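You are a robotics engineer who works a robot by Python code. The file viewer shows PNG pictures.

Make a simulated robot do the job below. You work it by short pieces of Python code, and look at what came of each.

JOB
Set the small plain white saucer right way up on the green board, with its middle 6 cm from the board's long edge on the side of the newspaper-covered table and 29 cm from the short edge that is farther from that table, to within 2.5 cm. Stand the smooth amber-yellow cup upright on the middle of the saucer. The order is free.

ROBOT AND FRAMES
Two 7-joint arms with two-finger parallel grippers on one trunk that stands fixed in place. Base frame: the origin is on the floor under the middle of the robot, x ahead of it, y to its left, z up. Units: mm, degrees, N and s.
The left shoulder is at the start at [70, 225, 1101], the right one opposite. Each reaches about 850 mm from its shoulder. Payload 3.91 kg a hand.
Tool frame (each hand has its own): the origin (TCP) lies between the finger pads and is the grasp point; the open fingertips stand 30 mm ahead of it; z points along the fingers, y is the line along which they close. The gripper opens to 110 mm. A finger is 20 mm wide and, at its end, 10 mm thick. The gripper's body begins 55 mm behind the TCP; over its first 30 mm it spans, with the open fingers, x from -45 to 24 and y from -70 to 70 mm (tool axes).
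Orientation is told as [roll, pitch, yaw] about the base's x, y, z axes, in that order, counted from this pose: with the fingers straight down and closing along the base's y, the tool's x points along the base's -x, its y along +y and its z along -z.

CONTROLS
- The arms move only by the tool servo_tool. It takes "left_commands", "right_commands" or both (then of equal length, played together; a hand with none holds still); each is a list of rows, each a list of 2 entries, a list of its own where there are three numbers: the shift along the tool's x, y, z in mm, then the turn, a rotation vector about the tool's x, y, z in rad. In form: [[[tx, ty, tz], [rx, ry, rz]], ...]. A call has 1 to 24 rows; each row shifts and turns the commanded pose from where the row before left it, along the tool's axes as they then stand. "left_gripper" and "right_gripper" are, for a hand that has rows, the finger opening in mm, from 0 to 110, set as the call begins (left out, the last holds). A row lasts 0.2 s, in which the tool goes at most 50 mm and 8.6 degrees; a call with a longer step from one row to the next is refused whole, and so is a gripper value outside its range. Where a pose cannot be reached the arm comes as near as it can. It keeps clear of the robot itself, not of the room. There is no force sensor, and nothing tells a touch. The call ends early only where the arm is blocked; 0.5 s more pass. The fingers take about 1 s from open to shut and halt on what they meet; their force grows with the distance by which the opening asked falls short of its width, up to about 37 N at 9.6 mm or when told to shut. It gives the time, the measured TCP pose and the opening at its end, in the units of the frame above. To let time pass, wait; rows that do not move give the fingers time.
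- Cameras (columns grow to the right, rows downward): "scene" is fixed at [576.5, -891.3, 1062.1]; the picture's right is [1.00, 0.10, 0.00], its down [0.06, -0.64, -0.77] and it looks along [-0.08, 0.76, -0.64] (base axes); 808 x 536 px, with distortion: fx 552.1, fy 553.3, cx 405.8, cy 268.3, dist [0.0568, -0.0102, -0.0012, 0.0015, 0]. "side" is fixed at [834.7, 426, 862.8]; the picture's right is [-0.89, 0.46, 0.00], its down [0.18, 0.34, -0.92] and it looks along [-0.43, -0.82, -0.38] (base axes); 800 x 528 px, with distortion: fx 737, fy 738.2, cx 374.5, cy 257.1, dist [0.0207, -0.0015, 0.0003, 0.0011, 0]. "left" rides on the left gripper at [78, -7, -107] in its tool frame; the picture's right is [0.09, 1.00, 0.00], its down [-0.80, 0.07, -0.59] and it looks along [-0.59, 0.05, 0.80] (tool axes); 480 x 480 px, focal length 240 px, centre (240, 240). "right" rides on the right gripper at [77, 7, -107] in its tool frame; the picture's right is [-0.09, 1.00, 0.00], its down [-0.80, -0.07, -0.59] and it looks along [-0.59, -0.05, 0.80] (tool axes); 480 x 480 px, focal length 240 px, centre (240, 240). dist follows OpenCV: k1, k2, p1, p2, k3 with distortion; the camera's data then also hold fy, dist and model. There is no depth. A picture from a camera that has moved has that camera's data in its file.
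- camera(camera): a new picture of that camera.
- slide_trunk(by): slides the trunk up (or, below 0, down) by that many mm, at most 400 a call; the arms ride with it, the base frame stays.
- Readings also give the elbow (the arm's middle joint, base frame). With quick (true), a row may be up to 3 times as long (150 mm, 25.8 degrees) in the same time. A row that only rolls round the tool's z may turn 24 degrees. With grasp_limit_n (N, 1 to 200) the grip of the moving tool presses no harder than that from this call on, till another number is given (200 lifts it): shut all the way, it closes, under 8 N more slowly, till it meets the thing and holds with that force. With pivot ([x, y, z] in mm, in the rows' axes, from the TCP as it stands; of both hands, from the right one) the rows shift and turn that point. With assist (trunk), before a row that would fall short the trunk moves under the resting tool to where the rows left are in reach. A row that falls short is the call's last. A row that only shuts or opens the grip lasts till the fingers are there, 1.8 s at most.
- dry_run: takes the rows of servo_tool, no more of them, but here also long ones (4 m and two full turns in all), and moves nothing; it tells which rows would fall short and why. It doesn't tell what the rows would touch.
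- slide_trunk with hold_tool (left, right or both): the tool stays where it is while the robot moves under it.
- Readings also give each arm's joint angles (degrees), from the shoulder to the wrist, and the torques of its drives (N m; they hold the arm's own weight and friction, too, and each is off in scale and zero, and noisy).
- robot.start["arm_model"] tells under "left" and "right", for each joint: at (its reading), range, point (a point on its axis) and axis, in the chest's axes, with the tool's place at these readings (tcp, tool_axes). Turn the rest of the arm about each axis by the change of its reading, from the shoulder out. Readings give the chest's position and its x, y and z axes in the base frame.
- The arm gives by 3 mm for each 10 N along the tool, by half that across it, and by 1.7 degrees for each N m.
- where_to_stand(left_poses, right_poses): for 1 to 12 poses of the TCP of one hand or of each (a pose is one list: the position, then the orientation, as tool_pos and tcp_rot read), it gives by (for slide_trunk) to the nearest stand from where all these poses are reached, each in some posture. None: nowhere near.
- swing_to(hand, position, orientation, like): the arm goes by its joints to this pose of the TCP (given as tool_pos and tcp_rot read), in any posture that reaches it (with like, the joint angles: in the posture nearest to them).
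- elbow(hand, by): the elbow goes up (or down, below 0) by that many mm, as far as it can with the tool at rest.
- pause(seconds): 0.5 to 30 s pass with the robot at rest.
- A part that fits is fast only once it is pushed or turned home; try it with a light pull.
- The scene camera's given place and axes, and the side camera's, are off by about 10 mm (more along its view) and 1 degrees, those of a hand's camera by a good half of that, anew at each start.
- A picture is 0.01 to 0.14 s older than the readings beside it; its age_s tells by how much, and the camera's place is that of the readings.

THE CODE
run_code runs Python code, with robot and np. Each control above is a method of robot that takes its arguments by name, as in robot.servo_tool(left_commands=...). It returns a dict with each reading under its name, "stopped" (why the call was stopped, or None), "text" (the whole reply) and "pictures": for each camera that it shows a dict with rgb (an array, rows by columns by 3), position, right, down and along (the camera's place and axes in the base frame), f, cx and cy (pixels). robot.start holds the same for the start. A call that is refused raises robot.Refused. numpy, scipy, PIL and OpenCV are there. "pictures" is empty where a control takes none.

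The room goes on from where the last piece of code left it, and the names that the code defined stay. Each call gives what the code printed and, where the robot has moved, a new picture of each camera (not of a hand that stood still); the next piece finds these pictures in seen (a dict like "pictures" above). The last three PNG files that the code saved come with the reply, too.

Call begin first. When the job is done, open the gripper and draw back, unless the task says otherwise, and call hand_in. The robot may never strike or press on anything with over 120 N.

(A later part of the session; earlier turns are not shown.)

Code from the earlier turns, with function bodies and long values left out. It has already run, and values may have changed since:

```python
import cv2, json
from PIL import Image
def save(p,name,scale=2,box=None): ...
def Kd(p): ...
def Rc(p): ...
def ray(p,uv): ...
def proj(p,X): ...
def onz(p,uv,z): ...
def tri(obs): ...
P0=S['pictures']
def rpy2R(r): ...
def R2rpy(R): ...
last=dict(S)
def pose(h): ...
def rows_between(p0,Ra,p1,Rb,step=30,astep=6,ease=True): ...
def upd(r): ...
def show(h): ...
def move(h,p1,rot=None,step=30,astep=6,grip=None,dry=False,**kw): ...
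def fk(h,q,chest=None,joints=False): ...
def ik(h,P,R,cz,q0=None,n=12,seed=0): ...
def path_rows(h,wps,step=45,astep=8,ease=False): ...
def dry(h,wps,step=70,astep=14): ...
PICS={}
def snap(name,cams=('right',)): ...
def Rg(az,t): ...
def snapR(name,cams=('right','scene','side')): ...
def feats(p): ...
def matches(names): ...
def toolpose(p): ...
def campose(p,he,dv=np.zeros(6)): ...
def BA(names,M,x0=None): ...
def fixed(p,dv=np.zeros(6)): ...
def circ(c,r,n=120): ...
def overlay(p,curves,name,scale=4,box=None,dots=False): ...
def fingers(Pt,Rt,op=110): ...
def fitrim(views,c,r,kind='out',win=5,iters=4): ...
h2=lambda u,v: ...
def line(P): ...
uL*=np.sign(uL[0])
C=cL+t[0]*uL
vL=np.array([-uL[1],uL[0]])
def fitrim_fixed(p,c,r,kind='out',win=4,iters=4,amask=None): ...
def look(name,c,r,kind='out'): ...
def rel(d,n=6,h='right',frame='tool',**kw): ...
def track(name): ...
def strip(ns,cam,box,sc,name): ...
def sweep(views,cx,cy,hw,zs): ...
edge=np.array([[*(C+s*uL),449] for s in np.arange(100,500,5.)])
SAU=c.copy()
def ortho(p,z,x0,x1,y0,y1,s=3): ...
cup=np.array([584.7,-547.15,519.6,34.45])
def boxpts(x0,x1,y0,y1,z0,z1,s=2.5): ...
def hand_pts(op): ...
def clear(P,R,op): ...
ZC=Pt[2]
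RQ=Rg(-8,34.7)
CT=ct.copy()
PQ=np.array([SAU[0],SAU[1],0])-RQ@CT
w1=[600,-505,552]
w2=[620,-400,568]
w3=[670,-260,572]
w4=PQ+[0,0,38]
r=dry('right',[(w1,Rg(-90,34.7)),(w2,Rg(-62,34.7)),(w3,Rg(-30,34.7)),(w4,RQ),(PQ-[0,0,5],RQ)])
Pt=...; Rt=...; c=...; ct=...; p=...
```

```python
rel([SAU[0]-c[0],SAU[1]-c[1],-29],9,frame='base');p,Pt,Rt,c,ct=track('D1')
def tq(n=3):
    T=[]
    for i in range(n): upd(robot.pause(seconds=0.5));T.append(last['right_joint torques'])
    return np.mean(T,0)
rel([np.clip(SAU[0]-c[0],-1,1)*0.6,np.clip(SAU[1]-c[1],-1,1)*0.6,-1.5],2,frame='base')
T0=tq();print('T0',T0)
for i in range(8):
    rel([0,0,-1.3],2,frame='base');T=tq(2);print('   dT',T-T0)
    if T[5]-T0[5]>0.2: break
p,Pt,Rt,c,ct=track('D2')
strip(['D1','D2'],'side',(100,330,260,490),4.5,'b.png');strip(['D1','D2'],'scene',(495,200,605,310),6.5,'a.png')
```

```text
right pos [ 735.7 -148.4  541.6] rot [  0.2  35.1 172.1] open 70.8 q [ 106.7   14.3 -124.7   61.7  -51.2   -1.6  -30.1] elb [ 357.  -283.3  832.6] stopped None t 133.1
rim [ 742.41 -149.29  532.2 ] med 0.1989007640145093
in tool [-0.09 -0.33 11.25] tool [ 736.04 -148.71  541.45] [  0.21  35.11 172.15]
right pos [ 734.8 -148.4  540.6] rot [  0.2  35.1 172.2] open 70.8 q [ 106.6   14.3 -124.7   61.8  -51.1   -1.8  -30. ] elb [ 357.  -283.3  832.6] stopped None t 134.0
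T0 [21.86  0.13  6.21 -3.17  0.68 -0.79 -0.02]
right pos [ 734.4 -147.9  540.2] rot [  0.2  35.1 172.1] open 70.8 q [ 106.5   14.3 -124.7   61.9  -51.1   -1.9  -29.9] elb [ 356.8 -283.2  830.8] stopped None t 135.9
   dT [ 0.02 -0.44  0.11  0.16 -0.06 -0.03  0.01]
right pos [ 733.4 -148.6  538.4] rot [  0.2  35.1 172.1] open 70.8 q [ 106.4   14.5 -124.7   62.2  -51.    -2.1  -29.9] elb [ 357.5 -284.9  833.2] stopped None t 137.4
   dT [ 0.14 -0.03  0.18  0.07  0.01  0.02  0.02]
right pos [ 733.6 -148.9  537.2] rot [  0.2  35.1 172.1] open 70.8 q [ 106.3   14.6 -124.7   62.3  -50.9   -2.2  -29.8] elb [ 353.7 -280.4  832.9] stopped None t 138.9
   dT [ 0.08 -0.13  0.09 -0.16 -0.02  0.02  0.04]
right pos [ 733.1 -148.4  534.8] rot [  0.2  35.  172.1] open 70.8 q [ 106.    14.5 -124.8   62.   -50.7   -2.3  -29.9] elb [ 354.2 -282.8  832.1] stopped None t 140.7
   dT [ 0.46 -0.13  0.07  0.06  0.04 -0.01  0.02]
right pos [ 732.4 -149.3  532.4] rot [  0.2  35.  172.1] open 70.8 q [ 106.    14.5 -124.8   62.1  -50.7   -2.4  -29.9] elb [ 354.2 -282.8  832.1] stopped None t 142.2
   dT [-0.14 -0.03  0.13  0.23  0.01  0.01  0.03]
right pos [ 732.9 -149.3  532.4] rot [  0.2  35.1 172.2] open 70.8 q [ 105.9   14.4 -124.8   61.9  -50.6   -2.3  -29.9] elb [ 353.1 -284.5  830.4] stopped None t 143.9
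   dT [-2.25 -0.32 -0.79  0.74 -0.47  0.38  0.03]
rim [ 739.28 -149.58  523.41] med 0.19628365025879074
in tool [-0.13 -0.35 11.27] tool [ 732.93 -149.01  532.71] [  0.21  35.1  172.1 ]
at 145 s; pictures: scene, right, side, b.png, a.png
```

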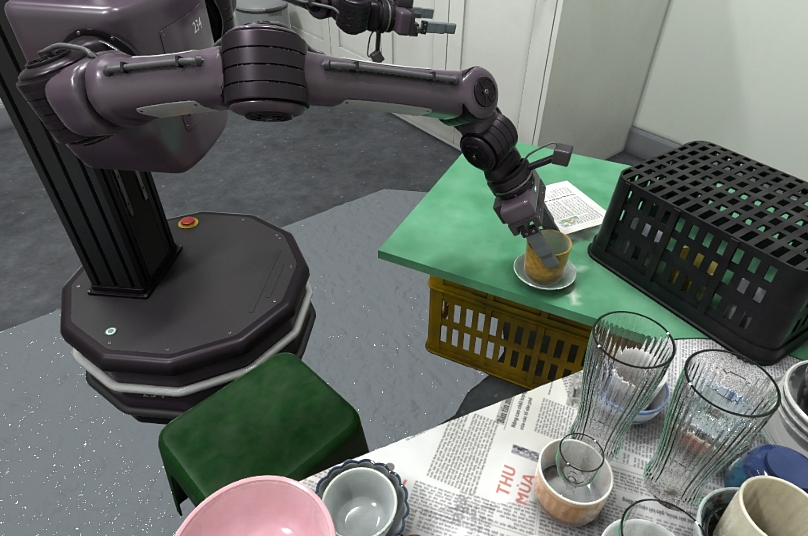

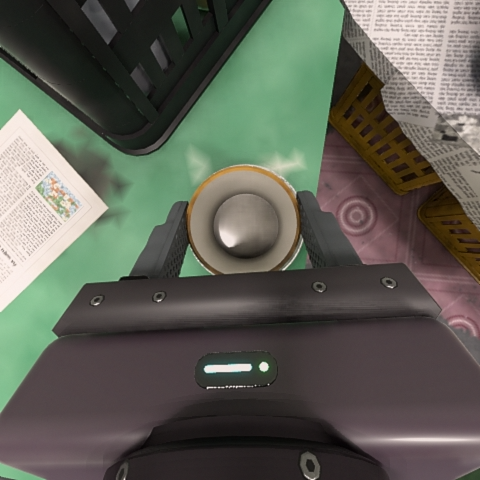

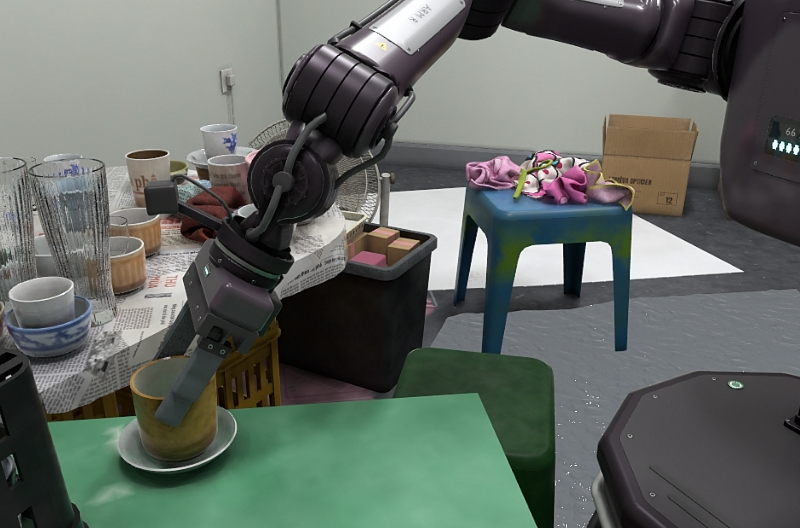

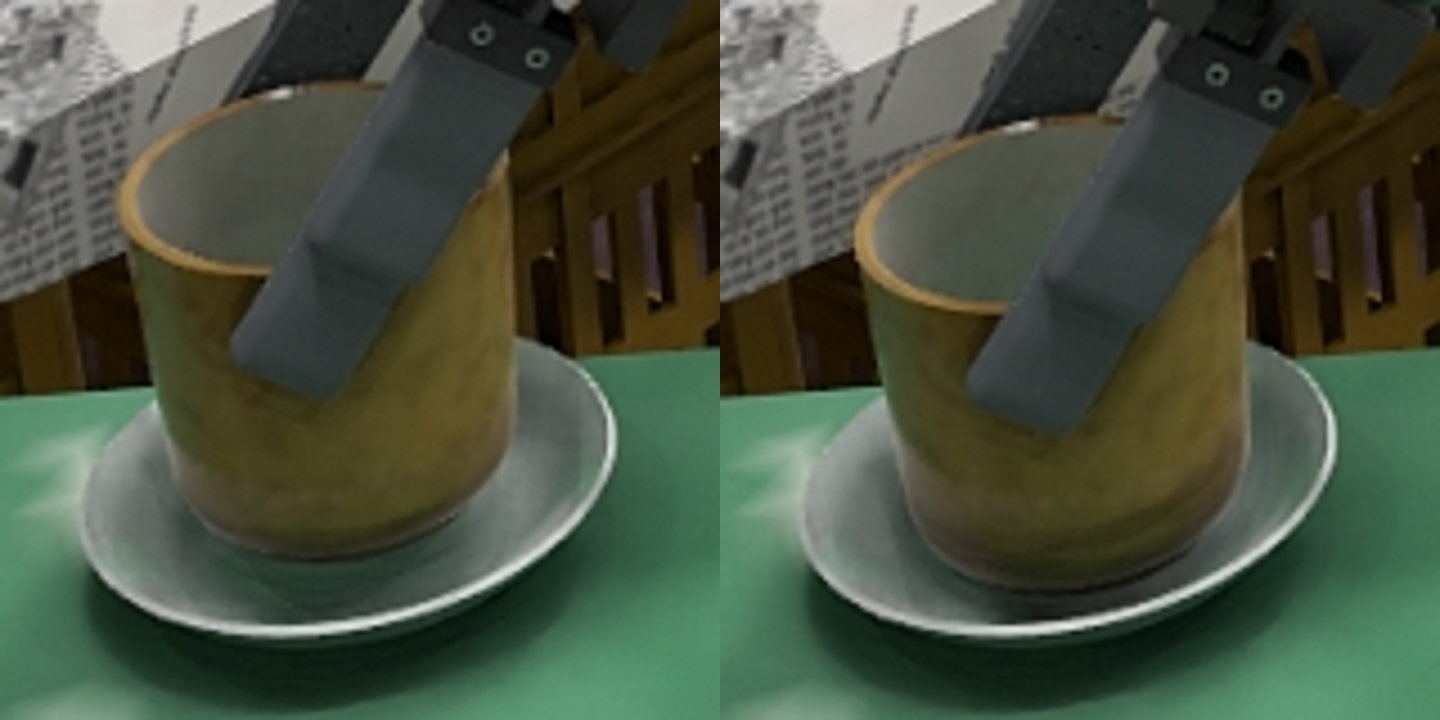

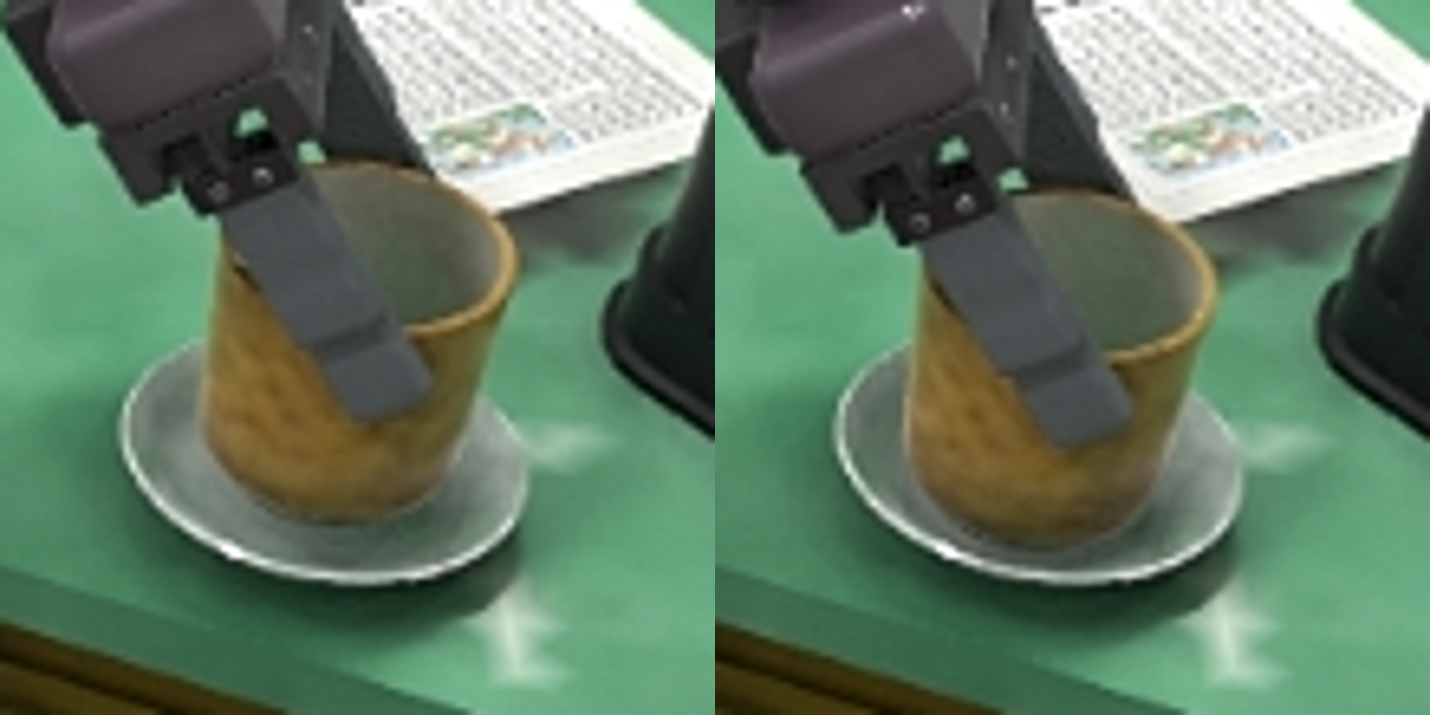

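```python
r=upd(robot.servo_tool(right_commands=[[[0,0,0],[0,0,0]]]*6,right_gripper=100));show('right')
p,Pt,Rt,c,ct=track('D3')
if last['right_opening']>95 and abs(ct[1])<8:
    rel([0,0,-55],8)
    move('right',[670,-145,625],Rg(-8,40),step=15,grip=110)
    snapR('E1')
    move('right',[650,-230,600],Rg(-8,42),step=20);snapR('E2')
    move('right',[650,-70,600],Rg(-8,42),step=20);snapR('E3')
    strip(['E1','E2','E3'],'right',(90,40,420,270),1.6,'a.png')
```

```text
right pos [ 734.2 -149.5  533.4] rot [  0.3  35.1 172.2] open 99.7 q [ 105.8   14.4 -124.8   62.   -50.6   -2.5  -29.9] elb [ 355.7 -283.2  829.2] stopped None t 146.7
rim [ 740.91 -149.92  524.77] med 0.10040335595927413
in tool [ 0.92 -0.55  9.92] tool [ 734.44 -149.54  532.35] [  0.31  35.09 172.21]
right pos [ 701.6 -144.7  577.9] rot [  0.3  35.1 172.2] open 99.7 q [ 112.4   18.9 -121.9   72.9  -56.3   -4.1  -26.5] elb [ 342.4 -306.   857.4] stopped None t 148.6
right pos [ 671.3 -145.   626.3] rot [ -0.4  39.9 171.9] open 109.1 q [ 119.1   24.8 -119.4   85.8  -59.8   -9.7  -21.8] elb [ 319.1 -335.4  890.9] stopped None t 150.2
right pos [ 648.3 -229.6  598.8] rot [  0.   41.7 172.1] open 109.1 q [ 119.9   40.5 -123.6   96.6  -54.2  -16.1  -29. ] elb [ 281.9 -406.2  866.7] stopped None t 152.0
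right pos [652.4 -69.9 599.7] rot [  0.3  42.  172.2] open 109.1 q [ 114.9   14.9 -116.7   85.6  -63.1  -15.8  -12.2] elb [ 339.8 -286.2  878.4] stopped None t 154.4
at 154 s; pictures: scene, right, side, a.png
```

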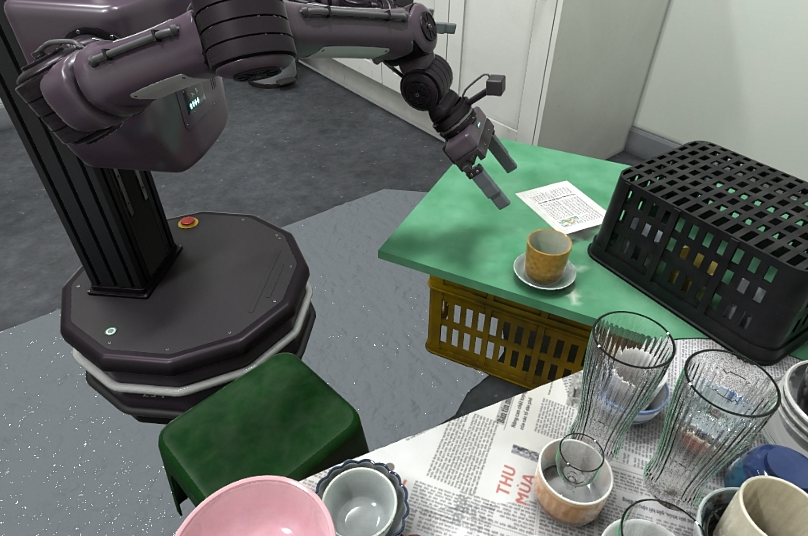

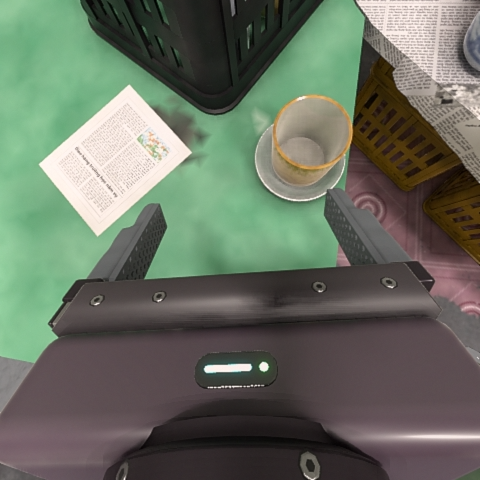

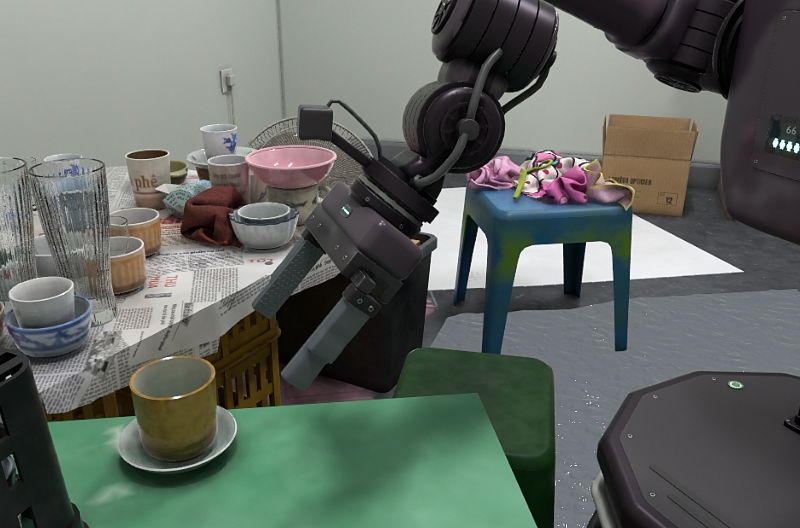

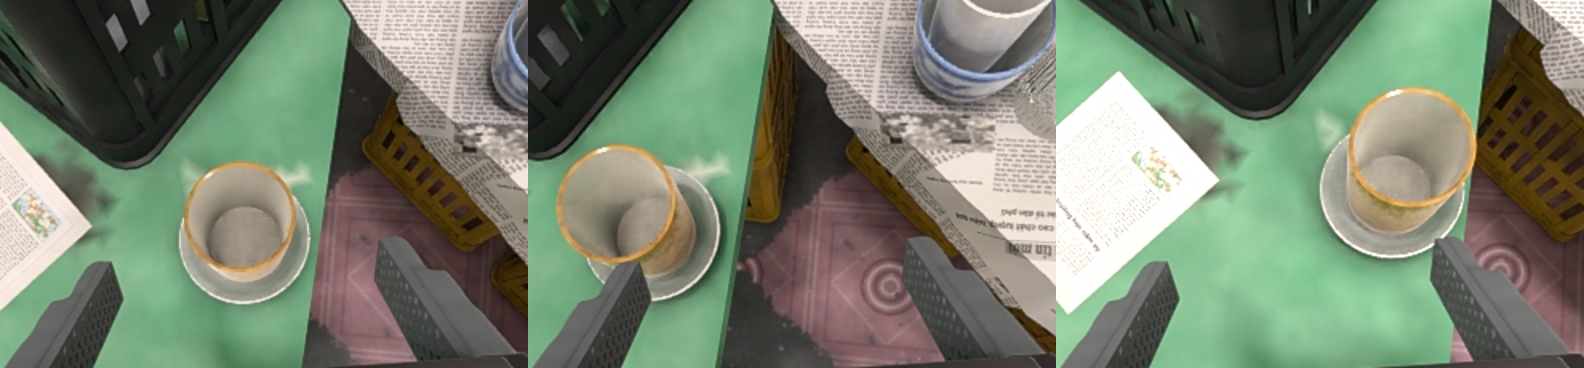

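```python
E=[fixed(PICS['E%d_right'%i]) for i in(1,2,3)]
cf=fitrim(E,[740.9,-149.9,524.5],34.45,kind='ridge',win=2.5)
sf=fitrim(E,[741.3,-149.3,468],51.3,win=1.5)
print('saucer: short',(sf[:2]-C)@uL,'long',(sf[:2]-C)@vL,'cup offset',cf[:2]-sf[:2])
ims=[overlay(p,[circ(cf[:3],cf[3]),circ(sf[:3],sf[3]),edge],None,3,b) for p,b in zip(E,((170,110,330,260),(80,100,240,250),(220,70,380,220)))]
Image.fromarray(np.hstack(ims)).save('a.png')
move('right',[520,-220,680],Rg(-15,35),step=25)
upd(robot.pause(seconds=2));snapR('Z')
d=[cv2.absdiff(PICS['Z_'+k]['rgb'],P0[k]['rgb']) for k in('scene','side')]
Image.fromarray(np.clip(np.vstack([d[0][:,:800],d[1]]).astype(int)*3,0,255).astype(np.uint8)).save('b.png')
```

```text
fit [ 739.83 -149.18  525.14   34.46] med 0.1979738080976188
fit [ 741.35 -148.7   468.24   51.88] med 0.21126273555939518
saucer: short 289.0958584730163 long 61.38747542471564 cup offset [-1.52 -0.49]
right pos [ 517.7 -219.2  678.2] rot [ -0.4  35.5 164.7] open 109.1 q [ 139.3   45.2 -120.4  119.1  -75.7   -3.    -6.2] elb [ 223.  -425.2  923.3] stopped None t 157.1
at 159 s; pictures: scene, right, side, a.png, b.png
```

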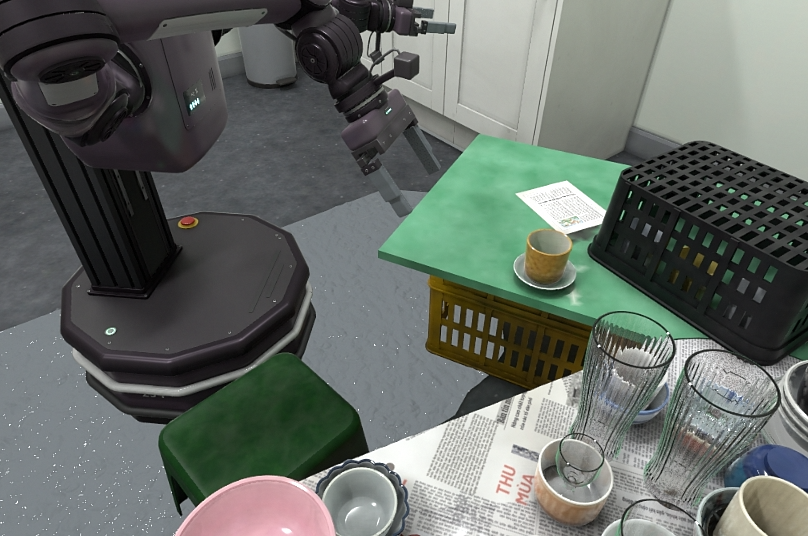

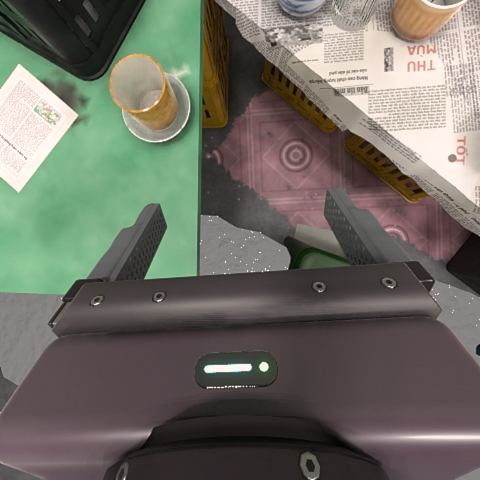

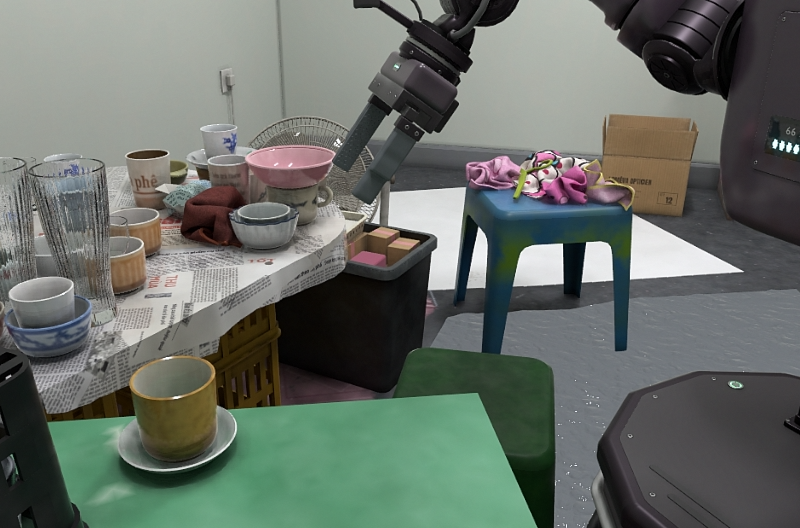

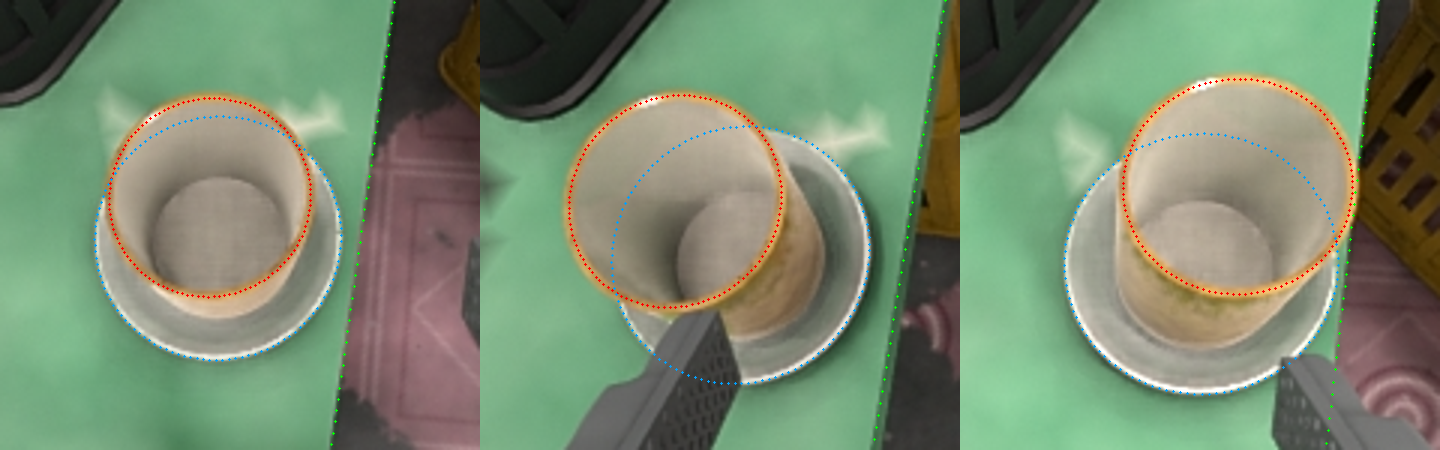

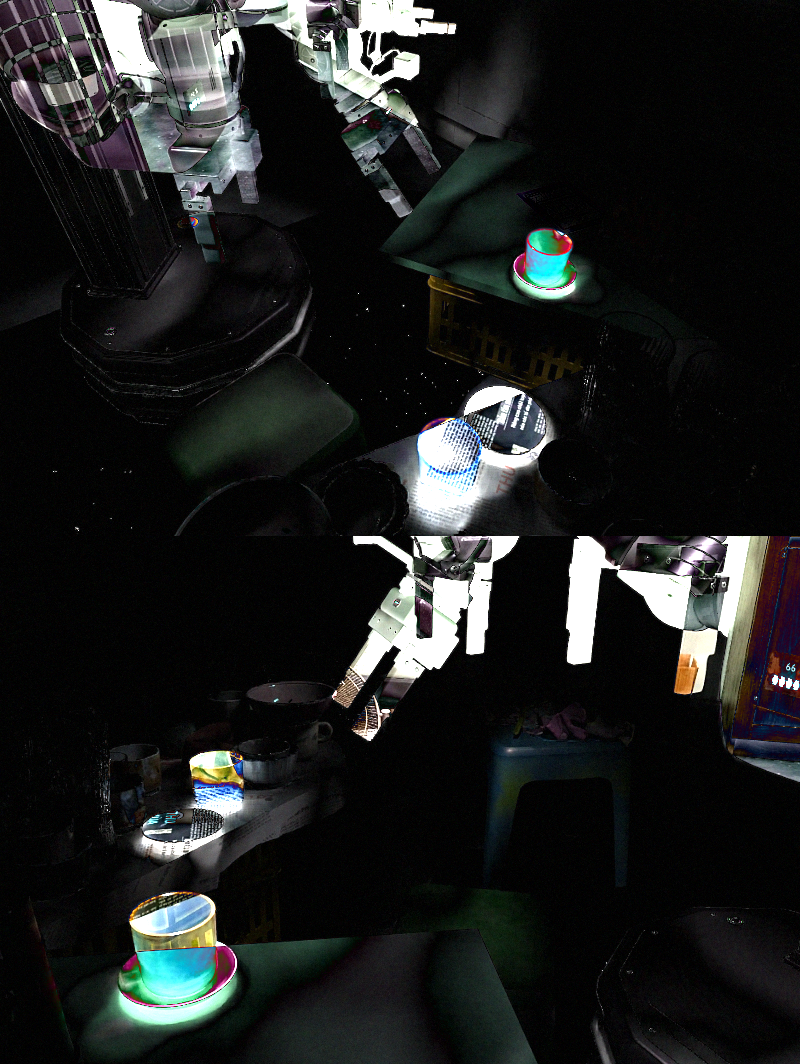

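Request:
hand_in()

```text
Handed in.
```

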